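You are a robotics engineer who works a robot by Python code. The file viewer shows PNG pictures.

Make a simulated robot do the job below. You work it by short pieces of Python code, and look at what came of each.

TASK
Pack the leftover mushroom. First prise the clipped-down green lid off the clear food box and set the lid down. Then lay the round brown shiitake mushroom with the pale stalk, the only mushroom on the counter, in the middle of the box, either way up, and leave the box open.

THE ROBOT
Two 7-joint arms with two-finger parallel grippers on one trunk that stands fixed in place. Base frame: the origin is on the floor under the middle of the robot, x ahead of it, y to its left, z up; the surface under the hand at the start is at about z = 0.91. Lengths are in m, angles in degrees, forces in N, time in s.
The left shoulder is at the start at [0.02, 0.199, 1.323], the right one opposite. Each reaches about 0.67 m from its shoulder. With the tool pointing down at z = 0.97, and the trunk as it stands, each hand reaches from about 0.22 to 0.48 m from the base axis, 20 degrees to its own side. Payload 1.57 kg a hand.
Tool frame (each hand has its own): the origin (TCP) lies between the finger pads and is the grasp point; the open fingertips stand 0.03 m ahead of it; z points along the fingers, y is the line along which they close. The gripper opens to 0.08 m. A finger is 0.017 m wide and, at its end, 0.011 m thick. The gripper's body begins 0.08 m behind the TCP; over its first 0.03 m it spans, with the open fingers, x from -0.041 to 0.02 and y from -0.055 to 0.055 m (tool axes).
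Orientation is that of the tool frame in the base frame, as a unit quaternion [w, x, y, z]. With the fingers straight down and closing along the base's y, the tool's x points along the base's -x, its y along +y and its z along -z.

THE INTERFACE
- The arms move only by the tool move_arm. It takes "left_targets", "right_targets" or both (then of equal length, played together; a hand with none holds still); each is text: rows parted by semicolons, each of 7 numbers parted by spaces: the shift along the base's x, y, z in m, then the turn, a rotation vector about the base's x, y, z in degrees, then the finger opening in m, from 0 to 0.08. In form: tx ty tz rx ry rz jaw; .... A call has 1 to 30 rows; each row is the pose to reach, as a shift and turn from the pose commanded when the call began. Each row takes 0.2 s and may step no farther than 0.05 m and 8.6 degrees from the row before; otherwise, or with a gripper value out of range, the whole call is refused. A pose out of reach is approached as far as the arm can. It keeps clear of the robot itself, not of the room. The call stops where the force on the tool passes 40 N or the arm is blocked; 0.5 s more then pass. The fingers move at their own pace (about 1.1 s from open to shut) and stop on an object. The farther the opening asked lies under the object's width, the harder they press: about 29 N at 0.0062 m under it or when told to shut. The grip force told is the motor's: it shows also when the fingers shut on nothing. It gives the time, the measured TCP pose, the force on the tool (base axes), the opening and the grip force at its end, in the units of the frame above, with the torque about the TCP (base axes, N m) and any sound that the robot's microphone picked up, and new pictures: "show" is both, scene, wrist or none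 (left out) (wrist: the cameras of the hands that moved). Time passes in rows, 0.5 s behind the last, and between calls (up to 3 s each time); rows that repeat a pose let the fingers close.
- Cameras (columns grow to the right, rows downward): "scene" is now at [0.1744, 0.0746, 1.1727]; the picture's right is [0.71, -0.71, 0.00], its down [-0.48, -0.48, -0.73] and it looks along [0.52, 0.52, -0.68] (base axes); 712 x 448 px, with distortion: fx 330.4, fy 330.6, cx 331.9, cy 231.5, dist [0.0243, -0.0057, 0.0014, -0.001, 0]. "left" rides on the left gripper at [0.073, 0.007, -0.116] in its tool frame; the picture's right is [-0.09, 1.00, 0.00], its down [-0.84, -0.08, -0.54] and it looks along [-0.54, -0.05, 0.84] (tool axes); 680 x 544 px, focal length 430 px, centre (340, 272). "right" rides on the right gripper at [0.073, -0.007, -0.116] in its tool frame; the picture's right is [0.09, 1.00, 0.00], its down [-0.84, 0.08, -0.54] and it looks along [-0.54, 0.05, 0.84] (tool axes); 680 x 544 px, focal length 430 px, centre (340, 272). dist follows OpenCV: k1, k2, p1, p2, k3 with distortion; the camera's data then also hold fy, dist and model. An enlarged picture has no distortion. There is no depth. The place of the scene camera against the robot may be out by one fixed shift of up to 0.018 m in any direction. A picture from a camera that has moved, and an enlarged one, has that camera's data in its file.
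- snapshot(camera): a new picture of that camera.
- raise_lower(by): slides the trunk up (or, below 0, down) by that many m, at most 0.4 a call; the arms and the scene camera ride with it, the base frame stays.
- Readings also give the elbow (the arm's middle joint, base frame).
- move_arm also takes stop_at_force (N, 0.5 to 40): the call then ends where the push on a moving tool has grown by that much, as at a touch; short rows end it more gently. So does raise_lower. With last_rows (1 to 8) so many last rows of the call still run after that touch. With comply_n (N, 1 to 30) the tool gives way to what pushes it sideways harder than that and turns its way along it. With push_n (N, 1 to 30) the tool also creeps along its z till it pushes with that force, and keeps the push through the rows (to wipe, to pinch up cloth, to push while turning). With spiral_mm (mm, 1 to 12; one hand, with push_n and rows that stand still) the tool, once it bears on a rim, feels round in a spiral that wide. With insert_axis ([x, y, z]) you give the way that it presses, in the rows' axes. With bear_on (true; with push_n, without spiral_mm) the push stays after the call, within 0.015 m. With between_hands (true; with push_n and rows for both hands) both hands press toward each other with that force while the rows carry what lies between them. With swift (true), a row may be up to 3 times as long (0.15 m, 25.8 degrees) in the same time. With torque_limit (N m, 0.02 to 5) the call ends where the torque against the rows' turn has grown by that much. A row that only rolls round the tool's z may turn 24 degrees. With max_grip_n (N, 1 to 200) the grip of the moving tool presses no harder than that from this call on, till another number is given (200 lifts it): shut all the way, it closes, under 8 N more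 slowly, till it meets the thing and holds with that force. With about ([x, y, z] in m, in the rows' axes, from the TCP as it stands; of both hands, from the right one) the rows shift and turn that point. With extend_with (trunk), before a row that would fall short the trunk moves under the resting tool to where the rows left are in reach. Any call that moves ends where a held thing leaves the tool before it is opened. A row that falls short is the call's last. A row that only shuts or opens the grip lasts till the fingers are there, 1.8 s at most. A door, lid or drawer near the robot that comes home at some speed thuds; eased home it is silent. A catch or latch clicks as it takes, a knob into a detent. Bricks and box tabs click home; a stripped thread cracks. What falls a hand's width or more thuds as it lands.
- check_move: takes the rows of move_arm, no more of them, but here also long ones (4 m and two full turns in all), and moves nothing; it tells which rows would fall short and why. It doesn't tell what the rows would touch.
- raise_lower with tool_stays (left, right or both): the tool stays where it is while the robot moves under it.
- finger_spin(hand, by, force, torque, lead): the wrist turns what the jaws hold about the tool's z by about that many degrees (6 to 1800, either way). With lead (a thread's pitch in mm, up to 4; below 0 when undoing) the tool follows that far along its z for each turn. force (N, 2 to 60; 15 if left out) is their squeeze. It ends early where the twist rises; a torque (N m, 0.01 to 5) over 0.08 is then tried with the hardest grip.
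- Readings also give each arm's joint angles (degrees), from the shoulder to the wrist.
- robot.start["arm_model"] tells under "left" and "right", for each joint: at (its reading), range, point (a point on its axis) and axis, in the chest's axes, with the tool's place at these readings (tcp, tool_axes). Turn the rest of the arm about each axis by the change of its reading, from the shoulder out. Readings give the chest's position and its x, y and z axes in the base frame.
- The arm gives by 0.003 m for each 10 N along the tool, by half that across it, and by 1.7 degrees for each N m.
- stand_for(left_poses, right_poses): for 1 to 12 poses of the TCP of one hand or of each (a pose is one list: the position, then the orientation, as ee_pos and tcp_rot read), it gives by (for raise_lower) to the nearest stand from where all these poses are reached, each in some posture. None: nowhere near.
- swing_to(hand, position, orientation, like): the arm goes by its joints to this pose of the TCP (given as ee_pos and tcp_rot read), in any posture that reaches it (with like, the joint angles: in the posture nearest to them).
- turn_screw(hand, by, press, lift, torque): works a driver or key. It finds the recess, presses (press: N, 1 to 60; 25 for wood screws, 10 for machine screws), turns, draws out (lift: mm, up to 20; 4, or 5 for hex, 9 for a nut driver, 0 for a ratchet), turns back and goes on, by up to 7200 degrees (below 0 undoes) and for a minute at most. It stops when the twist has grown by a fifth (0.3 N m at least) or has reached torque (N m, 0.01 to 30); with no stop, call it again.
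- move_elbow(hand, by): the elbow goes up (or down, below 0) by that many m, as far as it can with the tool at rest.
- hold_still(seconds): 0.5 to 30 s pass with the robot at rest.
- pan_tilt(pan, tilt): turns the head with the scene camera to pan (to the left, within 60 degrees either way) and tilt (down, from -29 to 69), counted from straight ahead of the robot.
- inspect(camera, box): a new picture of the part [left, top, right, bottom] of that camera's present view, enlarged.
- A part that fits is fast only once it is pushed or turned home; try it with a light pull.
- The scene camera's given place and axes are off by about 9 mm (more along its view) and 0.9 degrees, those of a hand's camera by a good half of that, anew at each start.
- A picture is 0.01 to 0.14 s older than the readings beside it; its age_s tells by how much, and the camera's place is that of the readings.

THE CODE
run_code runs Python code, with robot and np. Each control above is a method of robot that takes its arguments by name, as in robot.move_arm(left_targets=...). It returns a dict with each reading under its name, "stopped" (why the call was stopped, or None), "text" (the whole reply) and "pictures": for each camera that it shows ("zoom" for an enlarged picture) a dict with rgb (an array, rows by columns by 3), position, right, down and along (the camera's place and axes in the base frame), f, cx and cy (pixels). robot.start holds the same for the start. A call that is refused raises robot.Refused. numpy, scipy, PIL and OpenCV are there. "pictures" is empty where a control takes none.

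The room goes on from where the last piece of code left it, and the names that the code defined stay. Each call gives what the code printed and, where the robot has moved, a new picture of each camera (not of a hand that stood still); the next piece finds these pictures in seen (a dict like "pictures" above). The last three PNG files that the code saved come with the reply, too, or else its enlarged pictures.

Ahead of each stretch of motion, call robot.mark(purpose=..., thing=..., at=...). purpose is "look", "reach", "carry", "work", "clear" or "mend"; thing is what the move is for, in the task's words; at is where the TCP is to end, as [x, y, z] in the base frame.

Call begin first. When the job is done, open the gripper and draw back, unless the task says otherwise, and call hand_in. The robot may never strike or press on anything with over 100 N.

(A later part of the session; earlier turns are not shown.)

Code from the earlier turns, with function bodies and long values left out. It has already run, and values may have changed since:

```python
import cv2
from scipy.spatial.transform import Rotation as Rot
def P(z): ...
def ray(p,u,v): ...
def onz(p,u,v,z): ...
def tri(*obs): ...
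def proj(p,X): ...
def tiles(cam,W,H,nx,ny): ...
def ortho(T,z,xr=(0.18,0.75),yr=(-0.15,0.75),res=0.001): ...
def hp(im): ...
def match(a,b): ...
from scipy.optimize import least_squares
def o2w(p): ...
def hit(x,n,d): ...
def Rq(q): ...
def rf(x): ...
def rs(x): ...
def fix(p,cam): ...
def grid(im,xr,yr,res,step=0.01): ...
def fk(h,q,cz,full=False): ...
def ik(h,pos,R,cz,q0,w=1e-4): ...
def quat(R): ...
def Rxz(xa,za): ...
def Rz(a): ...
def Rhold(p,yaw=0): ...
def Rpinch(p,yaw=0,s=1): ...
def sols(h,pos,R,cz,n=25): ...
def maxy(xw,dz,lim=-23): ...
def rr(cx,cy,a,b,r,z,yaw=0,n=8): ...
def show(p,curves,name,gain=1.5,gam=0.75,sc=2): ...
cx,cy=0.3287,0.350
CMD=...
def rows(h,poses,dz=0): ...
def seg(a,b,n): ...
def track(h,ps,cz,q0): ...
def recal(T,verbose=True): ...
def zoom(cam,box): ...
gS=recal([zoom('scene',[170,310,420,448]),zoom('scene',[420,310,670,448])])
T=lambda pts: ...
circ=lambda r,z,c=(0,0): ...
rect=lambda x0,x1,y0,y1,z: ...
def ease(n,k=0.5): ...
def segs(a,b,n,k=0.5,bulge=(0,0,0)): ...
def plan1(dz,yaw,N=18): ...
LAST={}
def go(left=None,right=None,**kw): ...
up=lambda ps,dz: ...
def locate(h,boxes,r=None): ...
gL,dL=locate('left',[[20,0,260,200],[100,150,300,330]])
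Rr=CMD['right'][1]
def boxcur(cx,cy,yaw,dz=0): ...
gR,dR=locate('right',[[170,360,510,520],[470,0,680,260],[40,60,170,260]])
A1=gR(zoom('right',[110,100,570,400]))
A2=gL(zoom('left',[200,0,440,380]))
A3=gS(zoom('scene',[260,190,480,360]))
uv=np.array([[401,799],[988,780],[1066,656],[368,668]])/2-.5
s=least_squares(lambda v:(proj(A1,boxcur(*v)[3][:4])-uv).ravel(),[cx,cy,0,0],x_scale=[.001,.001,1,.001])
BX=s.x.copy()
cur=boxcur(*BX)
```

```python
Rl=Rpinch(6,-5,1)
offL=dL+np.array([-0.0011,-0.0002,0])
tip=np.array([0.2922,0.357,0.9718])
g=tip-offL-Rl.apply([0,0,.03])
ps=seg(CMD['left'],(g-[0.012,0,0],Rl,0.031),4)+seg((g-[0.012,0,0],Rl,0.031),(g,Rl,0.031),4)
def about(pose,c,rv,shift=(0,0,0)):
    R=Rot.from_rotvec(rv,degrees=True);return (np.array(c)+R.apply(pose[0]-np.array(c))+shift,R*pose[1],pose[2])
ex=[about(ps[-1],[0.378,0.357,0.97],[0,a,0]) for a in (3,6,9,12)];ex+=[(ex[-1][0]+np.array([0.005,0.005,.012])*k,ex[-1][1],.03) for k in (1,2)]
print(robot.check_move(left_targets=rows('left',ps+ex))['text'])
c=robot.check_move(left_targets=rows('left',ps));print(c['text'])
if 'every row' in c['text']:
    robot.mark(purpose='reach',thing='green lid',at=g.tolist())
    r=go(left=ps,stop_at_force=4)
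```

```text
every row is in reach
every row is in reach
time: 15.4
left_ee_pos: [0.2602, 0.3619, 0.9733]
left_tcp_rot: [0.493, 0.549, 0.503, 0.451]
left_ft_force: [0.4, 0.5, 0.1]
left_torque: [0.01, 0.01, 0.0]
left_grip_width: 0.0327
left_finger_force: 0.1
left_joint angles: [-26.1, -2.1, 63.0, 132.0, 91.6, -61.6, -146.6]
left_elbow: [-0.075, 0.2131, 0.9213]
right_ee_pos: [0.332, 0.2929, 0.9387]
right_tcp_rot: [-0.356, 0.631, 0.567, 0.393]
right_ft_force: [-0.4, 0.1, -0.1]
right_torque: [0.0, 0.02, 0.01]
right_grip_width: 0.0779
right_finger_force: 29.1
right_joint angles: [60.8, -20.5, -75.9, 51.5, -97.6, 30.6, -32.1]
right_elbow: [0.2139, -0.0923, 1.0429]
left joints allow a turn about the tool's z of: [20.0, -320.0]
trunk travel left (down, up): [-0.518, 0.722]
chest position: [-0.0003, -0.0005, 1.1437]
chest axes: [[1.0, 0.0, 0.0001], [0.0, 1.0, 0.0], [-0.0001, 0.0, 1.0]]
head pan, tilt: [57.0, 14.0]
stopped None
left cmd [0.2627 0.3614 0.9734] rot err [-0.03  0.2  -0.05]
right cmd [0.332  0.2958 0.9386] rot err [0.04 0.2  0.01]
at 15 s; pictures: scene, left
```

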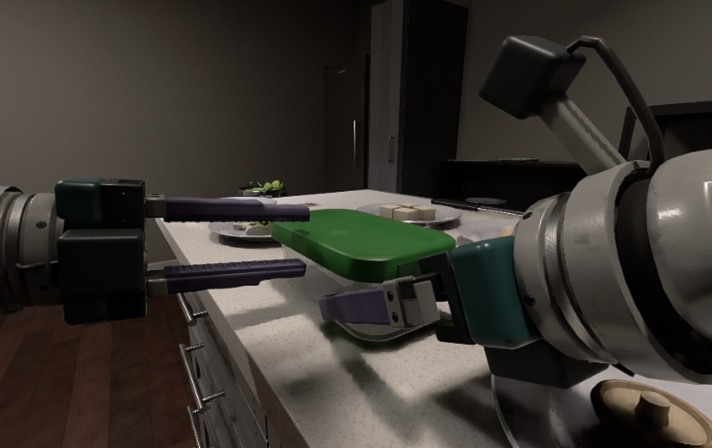

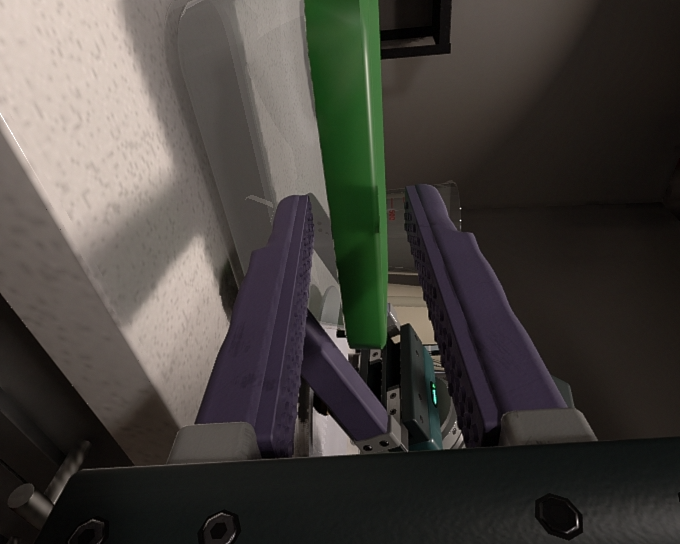

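```python
A1=gR(zoom('right',[60,0,300,160]));A3=gS(zoom('scene',[240,185,400,295]))
def fingers(h,off,r=None):
    r=r or LAST['r'];R=Rq(r[h+'_tcp_rot']);p=np.array(r[h+'_ee_pos'])+off;w=r[h+'_grip_width']/2+0.0015
    return [R.apply(np.array([[-.0083,s*w,-.03],[-.0083,s*w,.0297],[.0083,s*w,.0297],[.0083,s*w,-.03]]))+p for s in (-1,1)]
cur=boxcur(*BX)[1:3]+fingers('left',dL);print(cur[2].round(4),cur[3].round(4))
show(A1,cur,'a.png',gain=1.4,sc=2);show(A3,cur,'c.png',gain=1.4,sc=2)
```

```text
[[0.2287 0.3548 0.9603]
 [0.2878 0.3495 0.9539]
 [0.2893 0.3661 0.9538]
 [0.2301 0.3713 0.9603]] [[0.2325 0.3545 0.9958]
 [0.2916 0.3492 0.9893]
 [0.2931 0.3658 0.9893]
 [0.234  0.371  0.9958]]
at 15 s; pictures: a.png, c.png
```

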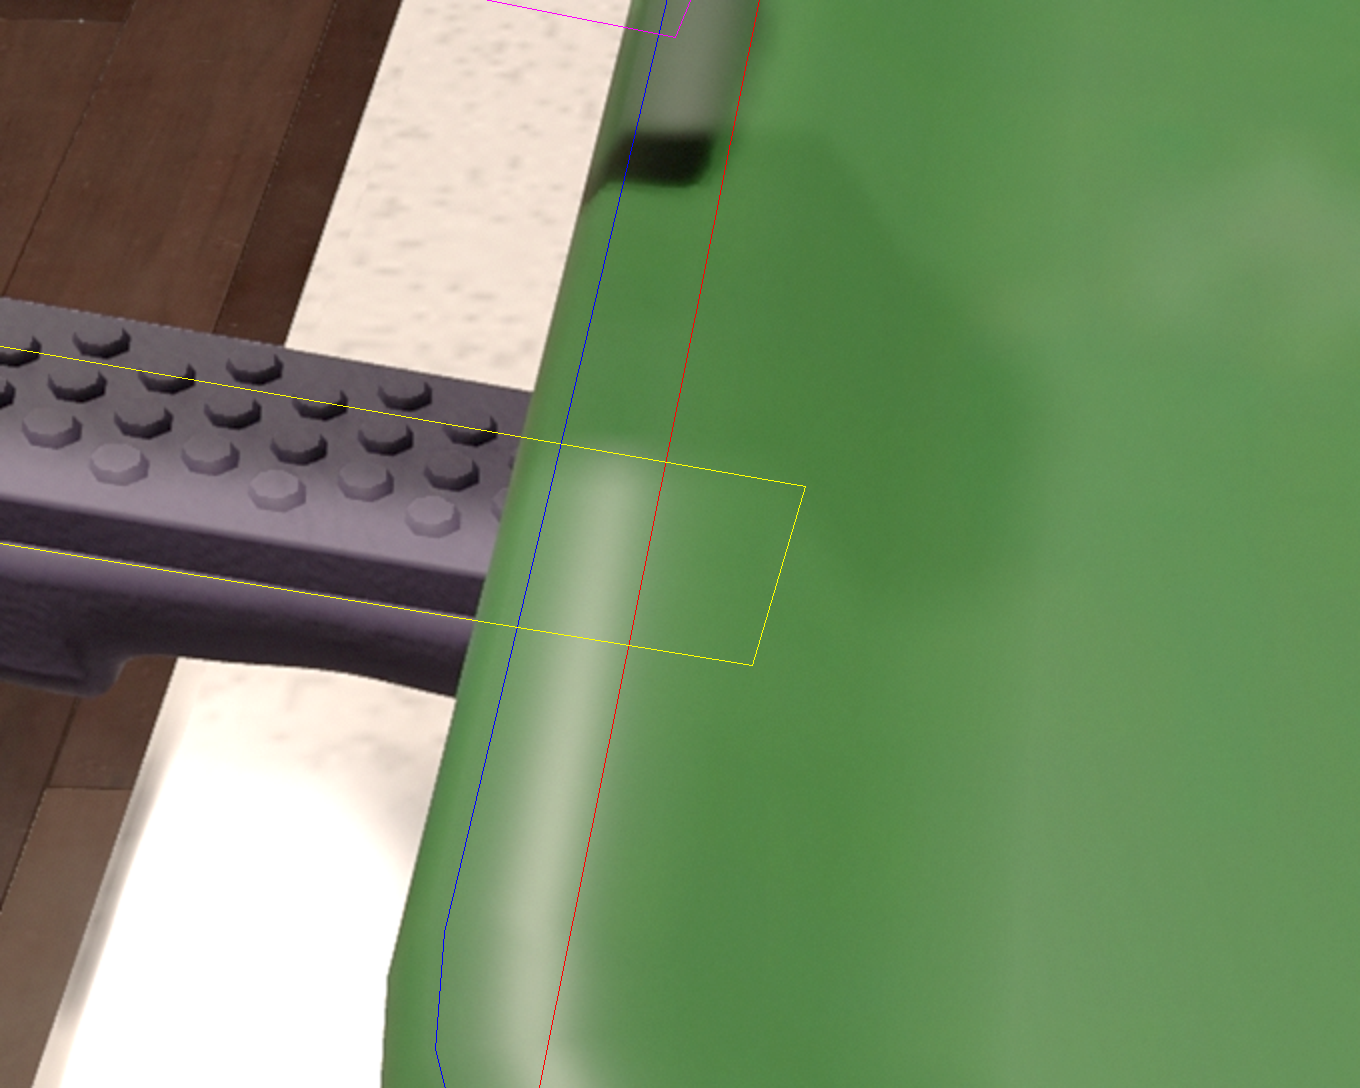

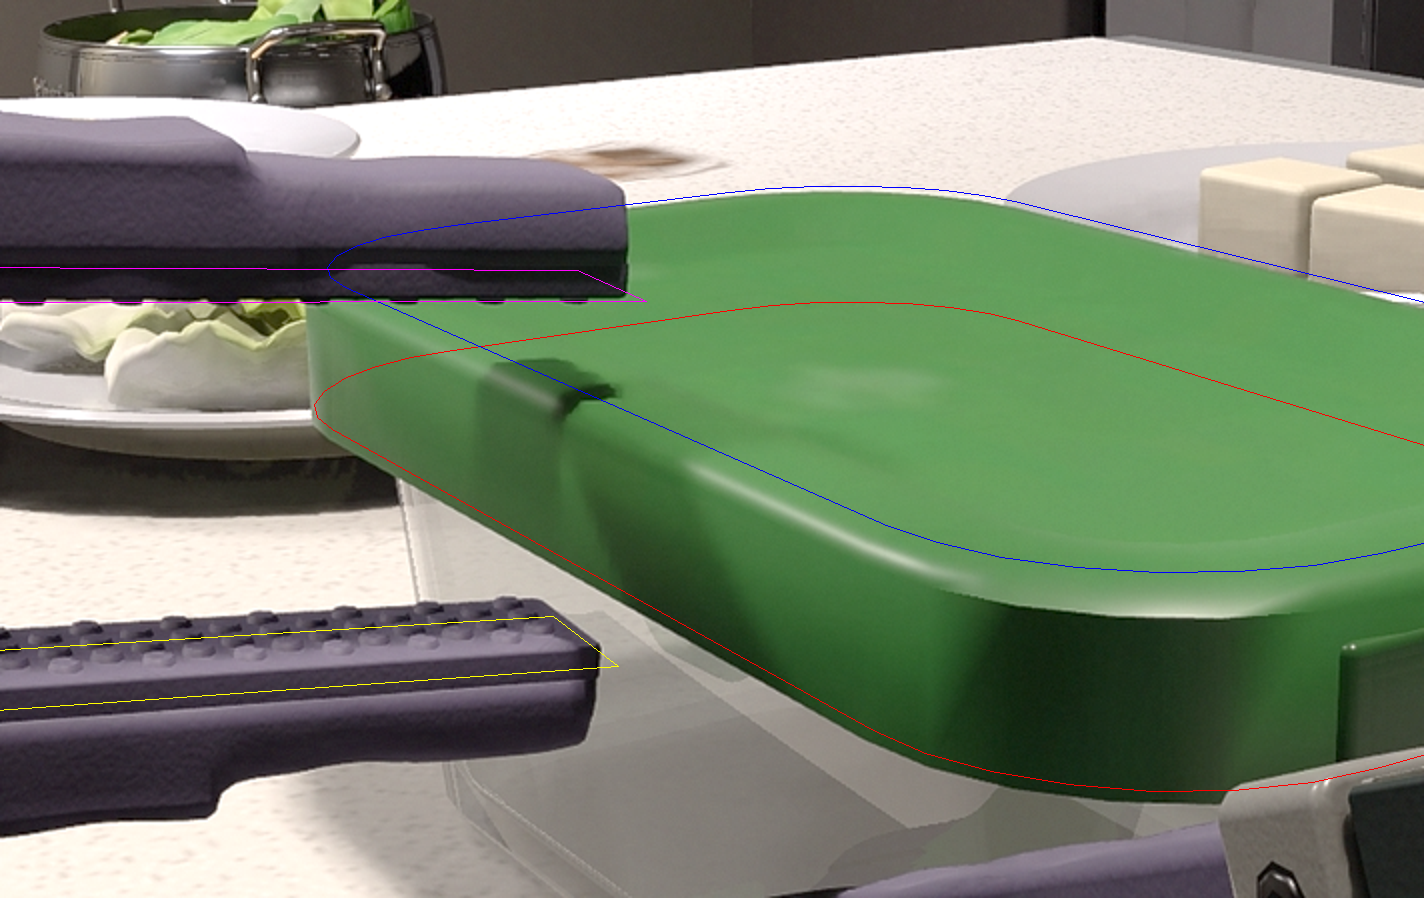

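```python
g=CMD['left'][0]+[0.0042,0,-0.0003]
robot.mark(purpose='reach',thing='green lid',at=g.tolist())
r=go(left=seg(CMD['left'],(g,Rl,0.031),3),stop_at_force=3)
if not r['stopped'] and abs(r['left_ft_force'][0])<2:
    r=go(left=[(g,Rl,0.0)])
```

```text
time: 16.3
left_ee_pos: [0.2654, 0.3612, 0.9739]
left_tcp_rot: [0.493, 0.549, 0.503, 0.451]
left_ft_force: [-0.5, 0.4, 0.7]
left_torque: [-0.01, -0.02, 0.0]
left_grip_width: 0.0327
left_finger_force: 0.1
left_joint angles: [-25.5, -1.7, 62.2, 131.9, 90.5, -61.2, -146.1]
left_elbow: [-0.0723, 0.2139, 0.9226]
right_ee_pos: [0.3321, 0.293, 0.9387]
right_tcp_rot: [-0.356, 0.631, 0.567, 0.393]
right_ft_force: [0.2, -0.2, 0.6]
right_torque: [0.04, -0.04, -0.02]
right_grip_width: 0.0779
right_finger_force: 29.1
right_joint angles: [60.8, -20.5, -75.9, 51.5, -97.7, 30.6, -32.1]
right_elbow: [0.2102, -0.091, 1.0464]
left joints allow a turn about the tool's z of: [20.0, -360.0]
trunk travel left (down, up): [-0.518, 0.722]
chest position: [-0.0004, -0.0005, 1.1437]
chest axes: [[1.0, 0.0, 0.0], [0.0, 1.0, 0.0001], [0.0, -0.0001, 1.0]]
head pan, tilt: [57.0, 14.0]
stopped None
left cmd [0.2669 0.3614 0.9731] rot err [-0.03  0.2  -0.05]
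right cmd [0.332  0.2958 0.9386] rot err [0.04 0.2  0.01]
time: 17.3
left_ee_pos: [0.2655, 0.3614, 0.9735]
left_tcp_rot: [0.492, 0.55, 0.503, 0.45]
left_ft_force: [-3.1, -1.1, -0.4]
left_mean force: [-0.98, -0.26, -0.21]
left_torque: [-0.04, 0.01, -0.09]
left_grip_width: 0.0163
left_finger_force: 29.9
left_joint angles: [-25.5, -1.5, 62.2, 131.8, 90.5, -61.3, -146.0]
left_elbow: [-0.0737, 0.217, 0.9188]
right_ee_pos: [0.3324, 0.2956, 0.9389]
right_tcp_rot: [-0.357, 0.634, 0.562, 0.394]
right_ft_force: [2.9, 1.1, 1.2]
right_mean force: [1.33, 0.07, 0.89]
right_torque: [0.06, 0.2, -0.14]
right_grip_width: 0.0779
right_finger_force: 29.0
right_joint angles: [60.8, -20.5, -75.7, 51.3, -97.5, 30.6, -31.9]
right_elbow: [0.2126, -0.0899, 1.0431]
left joints allow a turn about the tool's z of: [20.0, -360.0]
trunk travel left (down, up): [-0.518, 0.722]
chest position: [-0.0004, -0.0005, 1.1437]
chest axes: [[1.0, 0.0, 0.0], [0.0, 1.0, 0.0], [0.0, 0.0, 1.0]]
head pan, tilt: [57.0, 14.0]
stopped None
left cmd [0.2669 0.3614 0.9731] rot err [ 0.04  0.37 -0.11]
right cmd [0.332  0.2958 0.9386] rot err [ 0.28  0.54 -0.54]
at 17 s; pictures: scene, left
```

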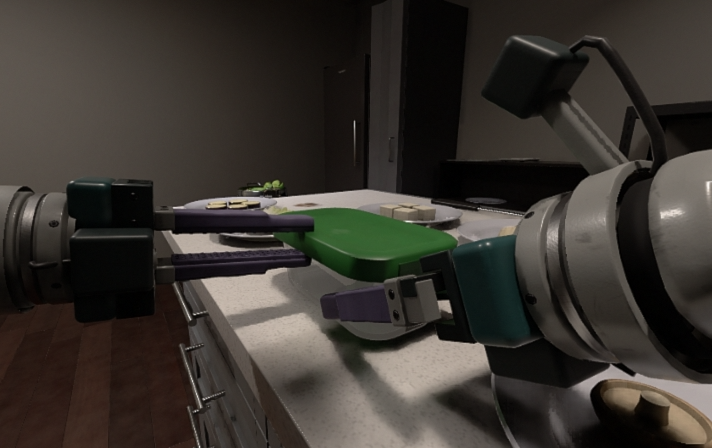

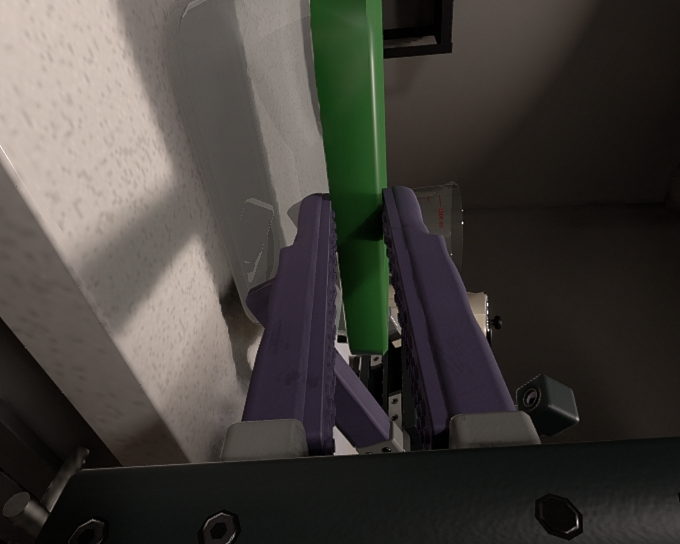

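```python
PINCH=tuple(CMD['left'])
ps=[about(CMD['left'],[0.378,0.357,0.97],[0,a,0],shift=(0,0,a*0.0005)) for a in np.linspace(0.6,5,8)]
robot.mark(purpose='work',thing='green lid',at=ps[-1][0].tolist())
r=go(left=ps,stop_at_force=28)
```

```text
time: 19.2
left_ee_pos: [0.2667, 0.3617, 0.9837]
left_tcp_rot: [0.469, 0.568, 0.522, 0.429]
left_ft_force: [-1.7, 0.4, -8.7]
left_torque: [0.04, -0.17, -0.05]
left_grip_width: 0.0164
left_finger_force: 28.8
left_joint angles: [-26.9, 2.9, 62.8, 136.4, 84.8, -62.5, -134.8]
left_elbow: [-0.0781, 0.2331, 0.9277]
right_ee_pos: [0.3313, 0.2937, 0.9422]
right_tcp_rot: [-0.369, 0.633, 0.556, 0.392]
right_ft_force: [1.8, -0.8, 6.9]
right_torque: [0.52, 0.83, -0.08]
right_grip_width: 0.0776
right_finger_force: 28.6
right_joint angles: [60.4, -20.2, -74.9, 51.7, -96.2, 30.7, -32.7]
right_elbow: [0.2124, -0.0956, 1.0446]
left joints allow a turn about the tool's z of: [40.0, -310.0]
trunk travel left (down, up): [-0.518, 0.722]
chest position: [-0.0004, -0.0005, 1.1437]
chest axes: [[1.0, 0.0, 0.0], [0.0, 1.0, 0.0], [0.0, 0.0, 1.0]]
head pan, tilt: [57.0, 14.0]
heard: pop
stopped None
left cmd [0.2676 0.3614 0.9853] rot err [0.31 0.02 0.04]
right cmd [0.332  0.2958 0.9386] rot err [ 1.33  1.66 -0.28]
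at 19 s; pictures: scene, right, left
```

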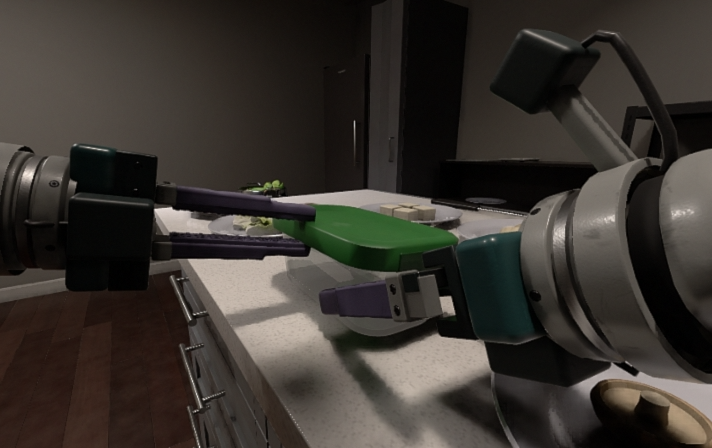

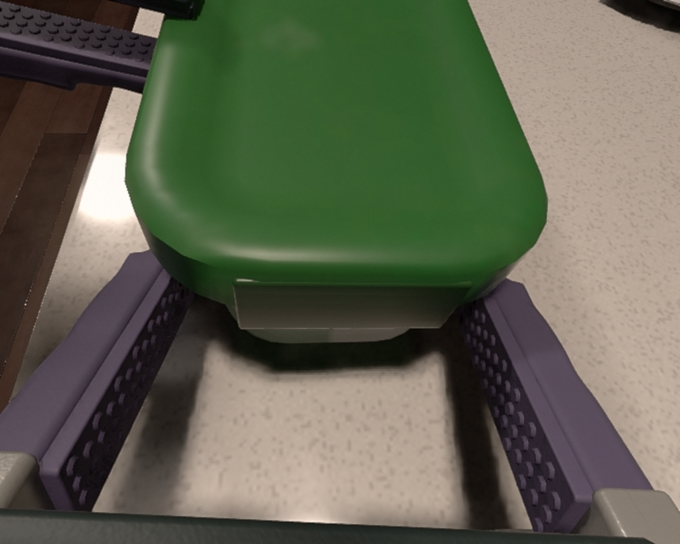

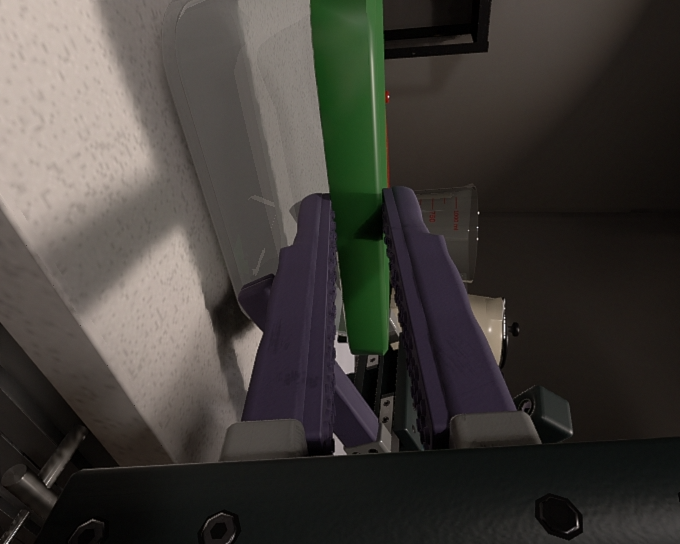

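```python
A2=gL(zoom('left',[150,0,440,380]));A3=gS(zoom('scene',[250,190,480,360]))
cur=boxcur(*BX)
show(A2,cur[:1],'b.png',gain=1.3,sc=2);show(A3,cur[:2],'c.png',gain=1.3,sc=2)
```

```text
at 19 s; pictures: b.png, c.png
```

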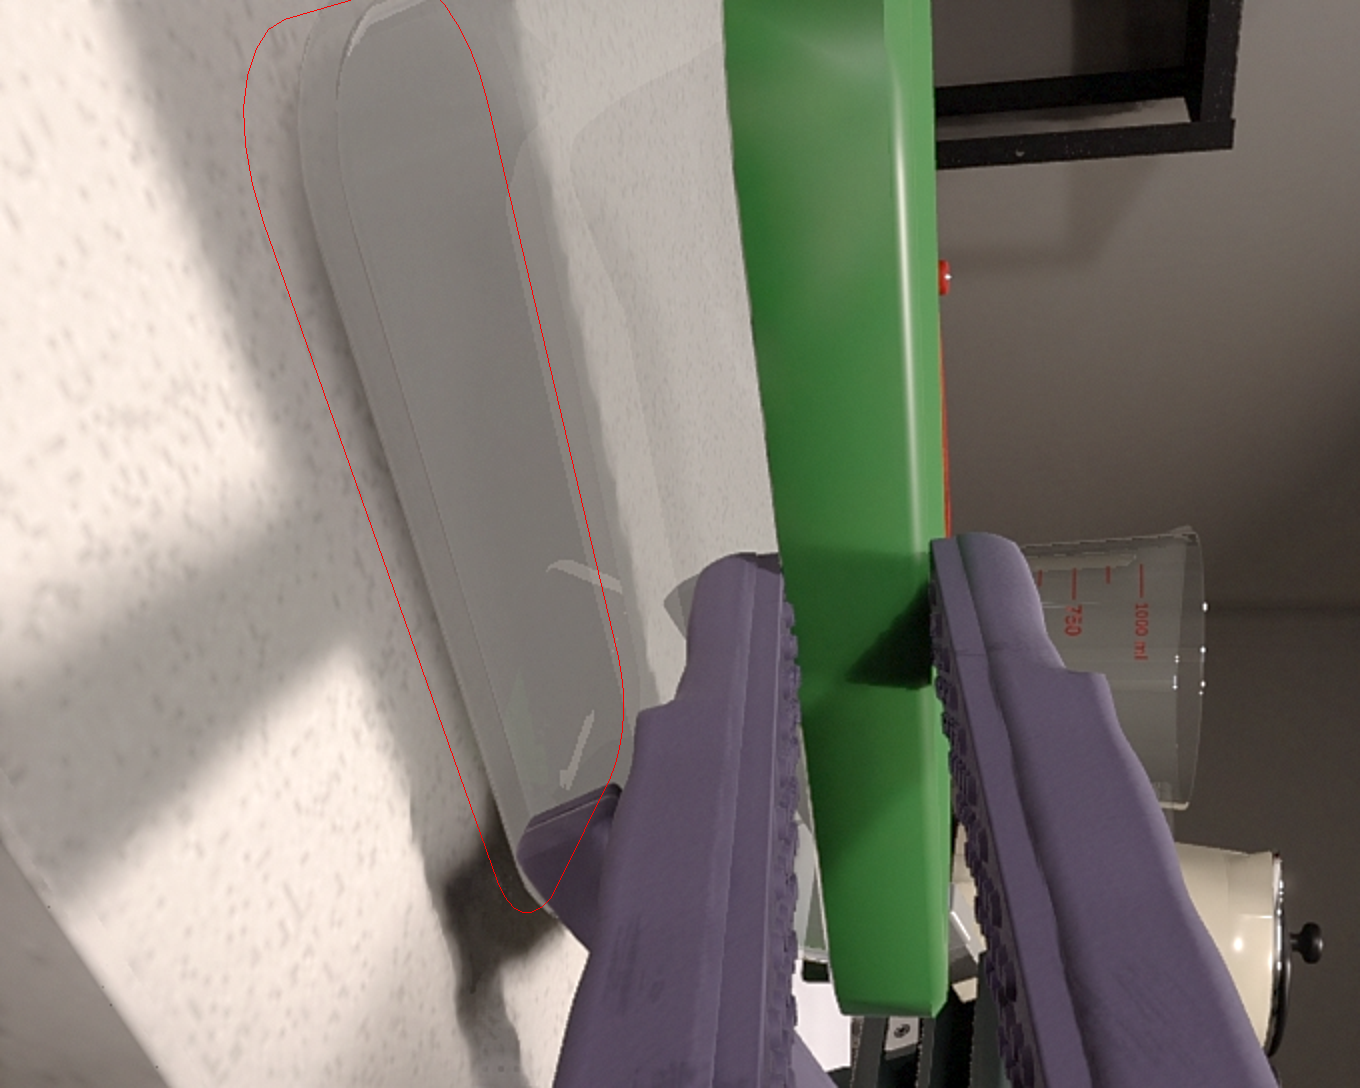

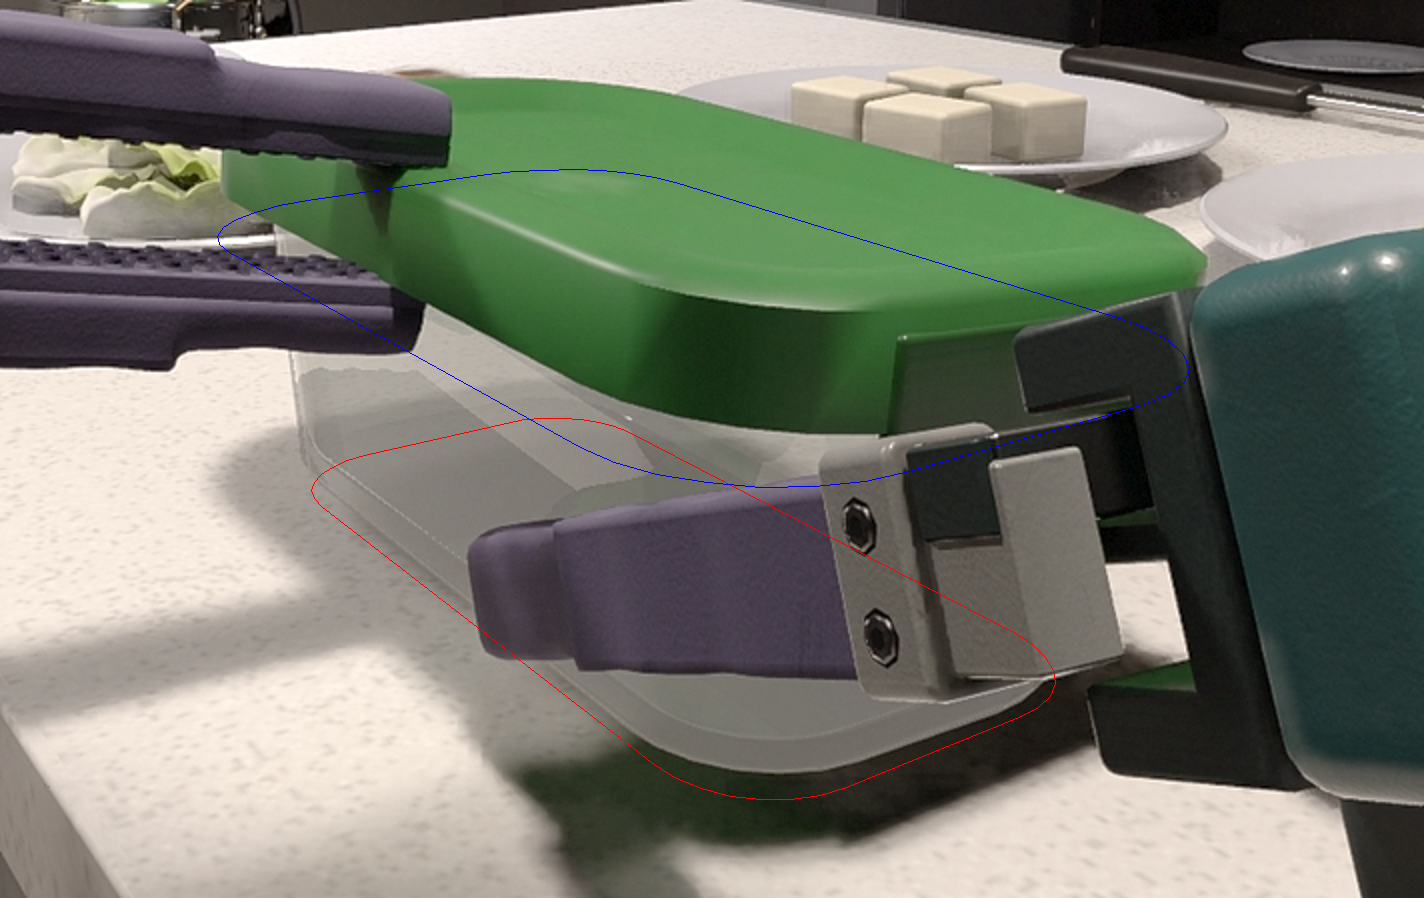

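```python
A1=gR(zoom('right',[100,0,580,400]))
def lidpts():
    return np.concatenate([rr(0,0,0.0488,0.0838,0.028,0.0,n=6),rr(0,0,0.0488,0.0838,0.028,0.014,n=6),rr(0,0,0.0455,0.0805,0.025,0.0165,n=6)])
def gmask(p):
    im=p['rgb'].astype(float);m=((im[...,1]>1.18*im[...,0])&(im[...,1]>1.25*im[...,2])&(im[...,1]>12)).astype(np.uint8)
    m=cv2.morphologyEx(m,cv2.MORPH_OPEN,np.ones((3,3)))
    n,l,st,_=cv2.connectedComponentsWithStats(m);return (l==1+np.argmax(st[1:,4])).astype(np.uint8)
def sil(p,pts,uv):
    h=cv2.convexHull(proj(p,pts).astype(np.float32),returnPoints=False).ravel();q=proj(p,pts)[h]
    e=np.roll(q,-1,0)-q;n=np.stack([e[:,1],-e[:,0]],1)/np.linalg.norm(e,axis=1)[:,None]
    if ((q.mean(0)-q[0])@n[0])>0:n=-n
    return ((uv[:,None,:]-q[None])*n[None]).sum(2).max(1)
def edge(p):
    c=max(cv2.findContours(gmask(p),cv2.RETR_EXTERNAL,cv2.CHAIN_APPROX_NONE)[0],key=len)[:,0][::4].astype(float)
    h,w=p['rgb'].shape[:2];return c[(c[:,0]>2)&(c[:,1]>2)&(c[:,0]<w-3)&(c[:,1]<h-3)]
def tf(v,pts): return Rot.from_rotvec(v[3:6],degrees=True).apply(pts)+v[:3]
def fitlid(ps,v0):
    E=[edge(p) for p in ps];v=np.array(v0,float)
    for sc in (8,3,1.5):
        v=least_squares(lambda v:np.concatenate([sil(p,tf(v,lidpts()),e) for p,e in zip(ps,E)]),v,loss='cauchy',f_scale=sc,x_scale=[.001]*3+[1]*3).x
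    return v
v=fitlid([A1,A2,A3],[0.334,0.356,0.97,0,5,0]);print(v.round(4))
cur=[tf(v,rr(0,0,0.0345,0.0705,0.018,-0.05)),tf(v,rr(0,0,0.0488,0.0838,0.028,0.0)),tf(v,rr(0,0,0.0455,0.0805,0.025,0.0165))]
show(A1,cur,'a.png',gain=1.3,sc=2);show(A2,cur,'b.png',gain=1.3,sc=2);show(A3,cur,'c.png',gain=1.3,sc=2)
```

```text
[ 0.3346  0.3568  0.9697  0.4457  5.1516 -0.3567]
at 19 s; pictures: a.png, b.png, c.png
```

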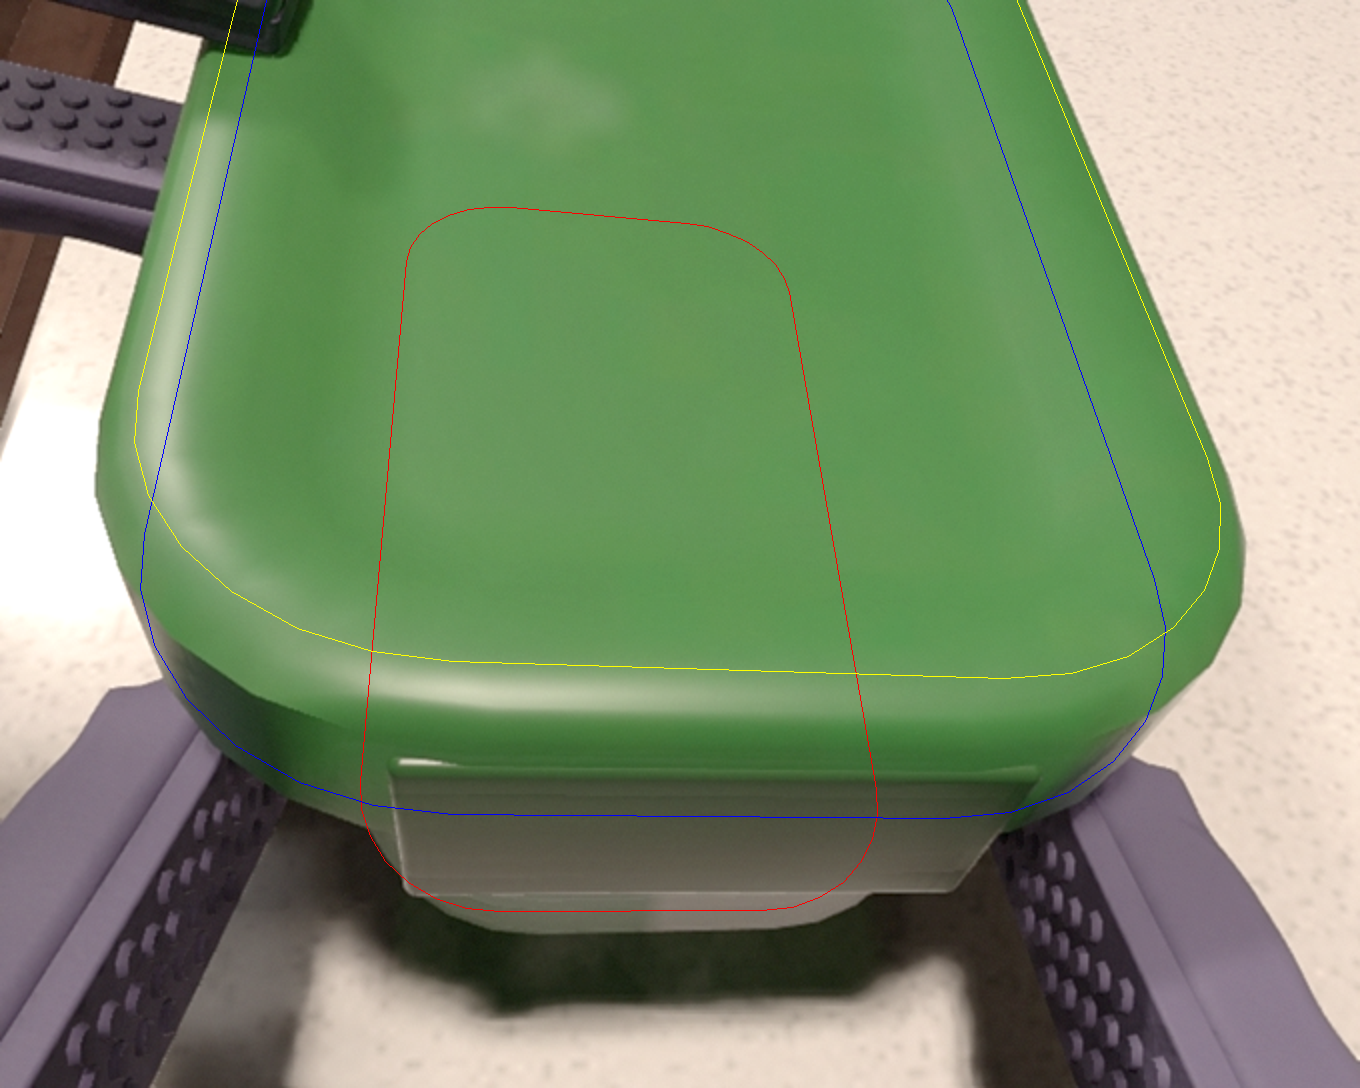

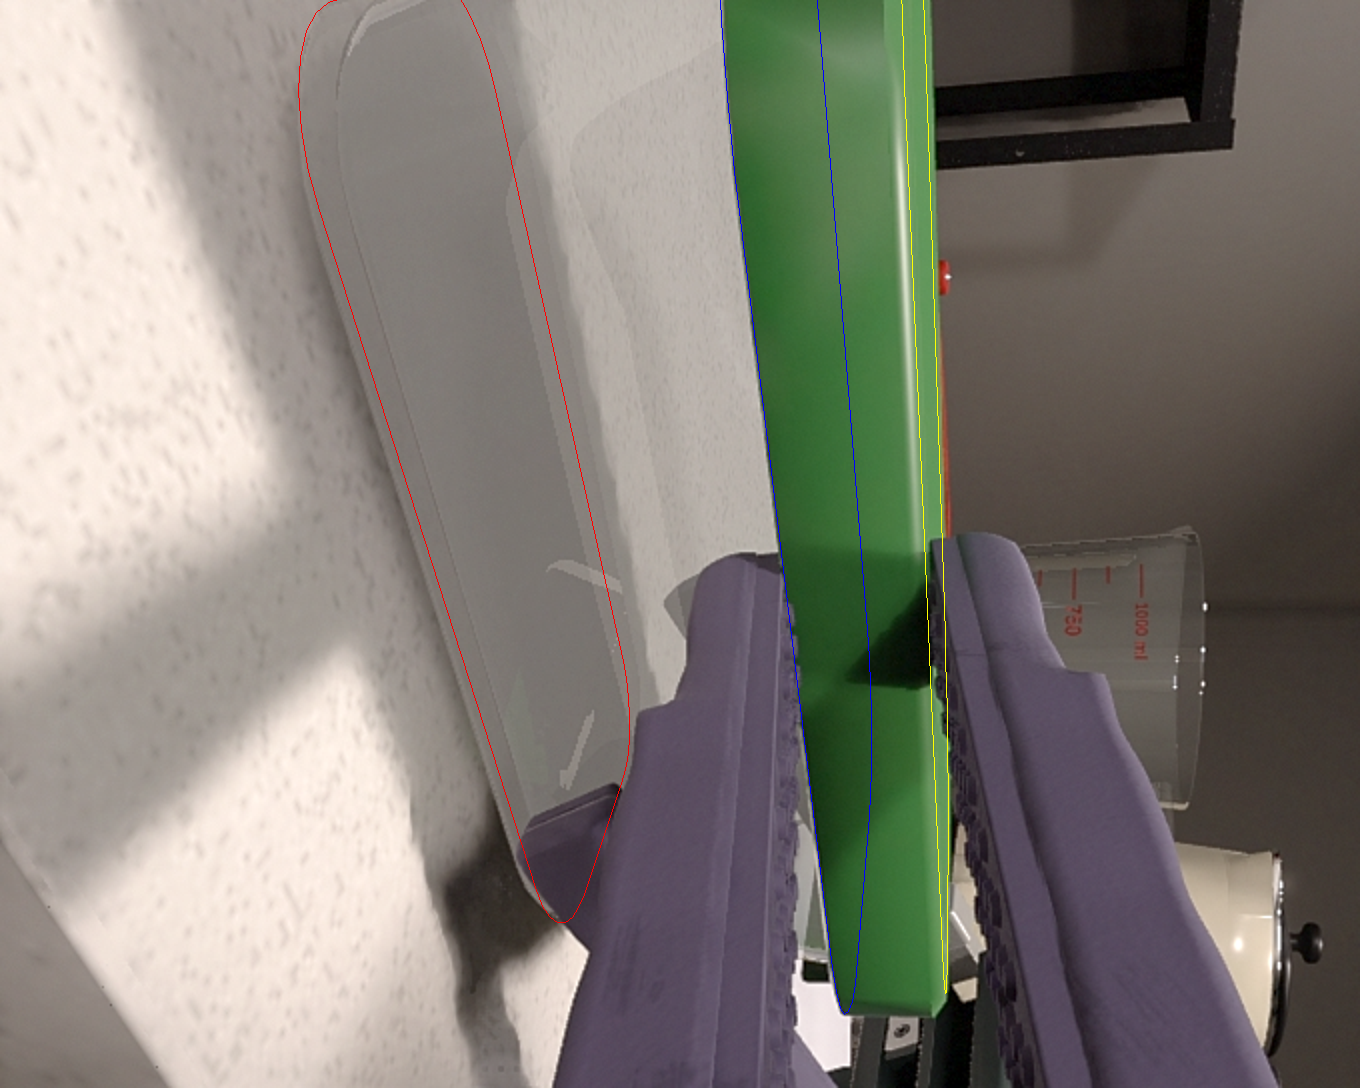

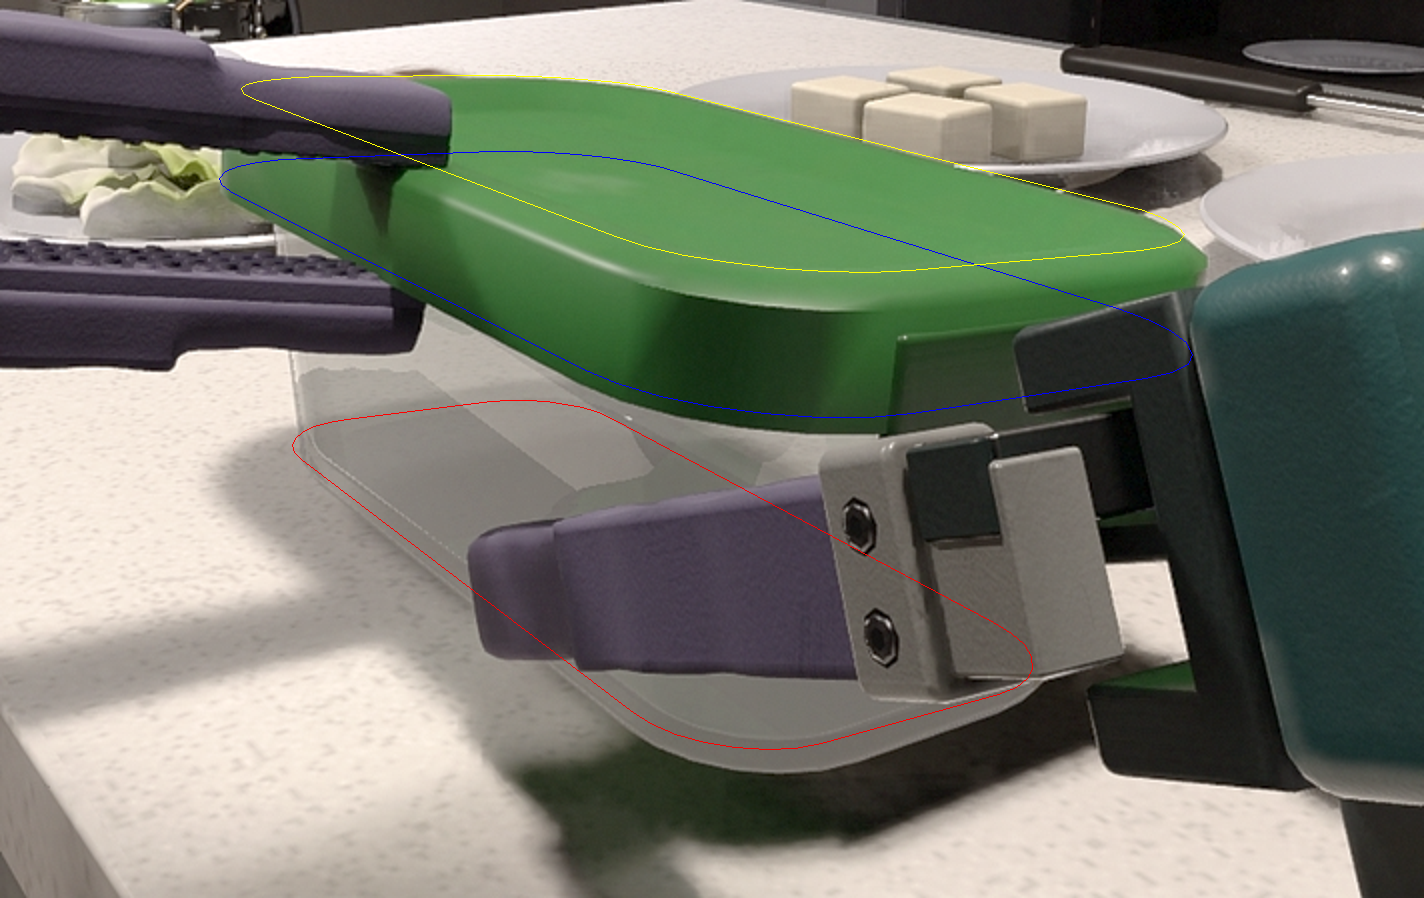

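```python
def lowtip(pose): return pose[0]+pose[1].apply([0,-0.008,0.03])
print(lowtip(CMD['left']),lowtip(PINCH))
c=lowtip(CMD['left'])
ps=[about(CMD['left'],c,[0,-9*t,0],shift=(-0.0003*t,0,-0.0045*t)) for t in np.linspace(1/6,1,6)]
robot.mark(purpose='work',thing='green lid',at=ps[-1][0].tolist())
r=go(left=ps,stop_at_force=16)
```

```text
[0.29544867 0.35891934 0.97174179] [0.29582889 0.35891934 0.96204985]
time: 20.8
left_ee_pos: [0.2644, 0.3621, 0.9775]
left_tcp_rot: [0.508, 0.534, 0.485, 0.47]
left_ft_force: [-1.3, -1.6, -5.2]
left_torque: [0.03, 0.18, -0.01]
left_grip_width: 0.016
left_finger_force: 29.0
left_joint angles: [-24.5, -3.4, 62.6, 130.1, 94.8, -60.6, -151.6]
left_elbow: [-0.0683, 0.2043, 0.9209]
right_ee_pos: [0.333, 0.2938, 0.9409]
right_tcp_rot: [-0.361, 0.632, 0.56, 0.396]
right_ft_force: [2.7, 0.2, 4.1]
right_torque: [0.23, 0.31, -0.19]
right_grip_width: 0.0776
right_finger_force: 28.9
right_joint angles: [60.7, -20.4, -75.6, 51.5, -97.4, 30.3, -31.9]
right_elbow: [0.2121, -0.092, 1.0452]
left joints allow a turn about the tool's z of: [20.0, -360.0]
trunk travel left (down, up): [-0.518, 0.722]
chest position: [-0.0004, -0.0006, 1.1437]
chest axes: [[1.0, 0.0, 0.0], [0.0, 1.0, -0.0001], [0.0, 0.0001, 1.0]]
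head pan, tilt: [57.0, 14.0]
stopped None
left cmd [0.2656 0.3614 0.9763] rot err [ 0.21  0.34 -0.01]
right cmd [0.332  0.2958 0.9386] rot err [ 0.87  0.64 -0.45]
at 21 s; pictures: scene, left
```

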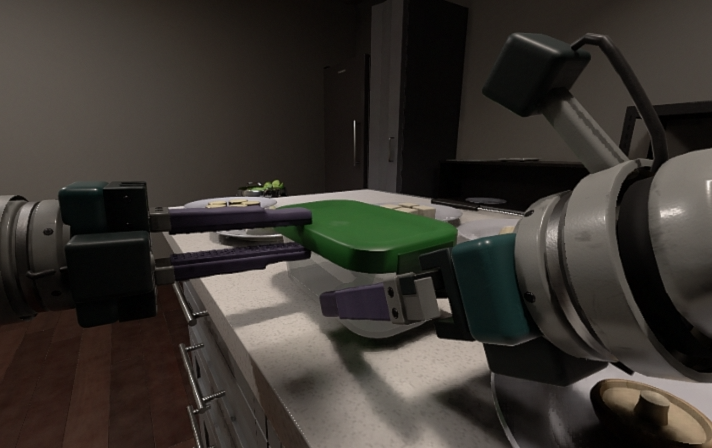

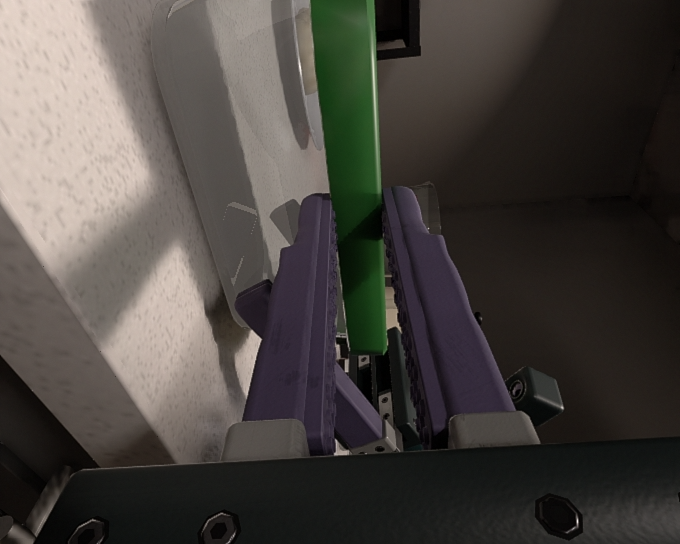

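```python
A1=gR(zoom('right',[100,0,580,400]));A2=gL(zoom('left',[150,0,440,380]));A3=gS(zoom('scene',[250,180,480,350]))
v=fitlid([A1,A2,A3],[0.333,0.356,0.97,0,-3,0]);print(v.round(4))
cur=[boxcur(*BX)[0],tf(v,rr(0,0,0.0488,0.0838,0.028,0.0)),tf(v,rr(0,0,0.0455,0.0805,0.025,0.0165))]
show(A1,cur,'a.png',gain=1.3,sc=1);show(A3,cur,'c.png',gain=1.3,sc=2)
c=lowtip(CMD['left'])
ps=[about(CMD['left'],c,[0,-9*t,0],shift=(-0.0012*t,0,-0.0015*t)) for t in np.linspace(1/5,1,5)]
e=ps[-1]
ps2=[(e[0]+d,e[1],0.0) for d in np.array([[-.0025,0,0.0003],[-.005,0,.001],[-.007,0,.003],[-.008,0,.008],[-.009,0,.015],[-.009,0,.025],[-.009,0,.035]])]
print(robot.check_move(left_targets=rows('left',ps+ps2))['text'])
```

```text
[ 0.3341  0.3602  0.9721  0.1712 -0.6685 -0.7873]
every row is in reach
at 21 s; pictures: scene, a.png, c.png
```

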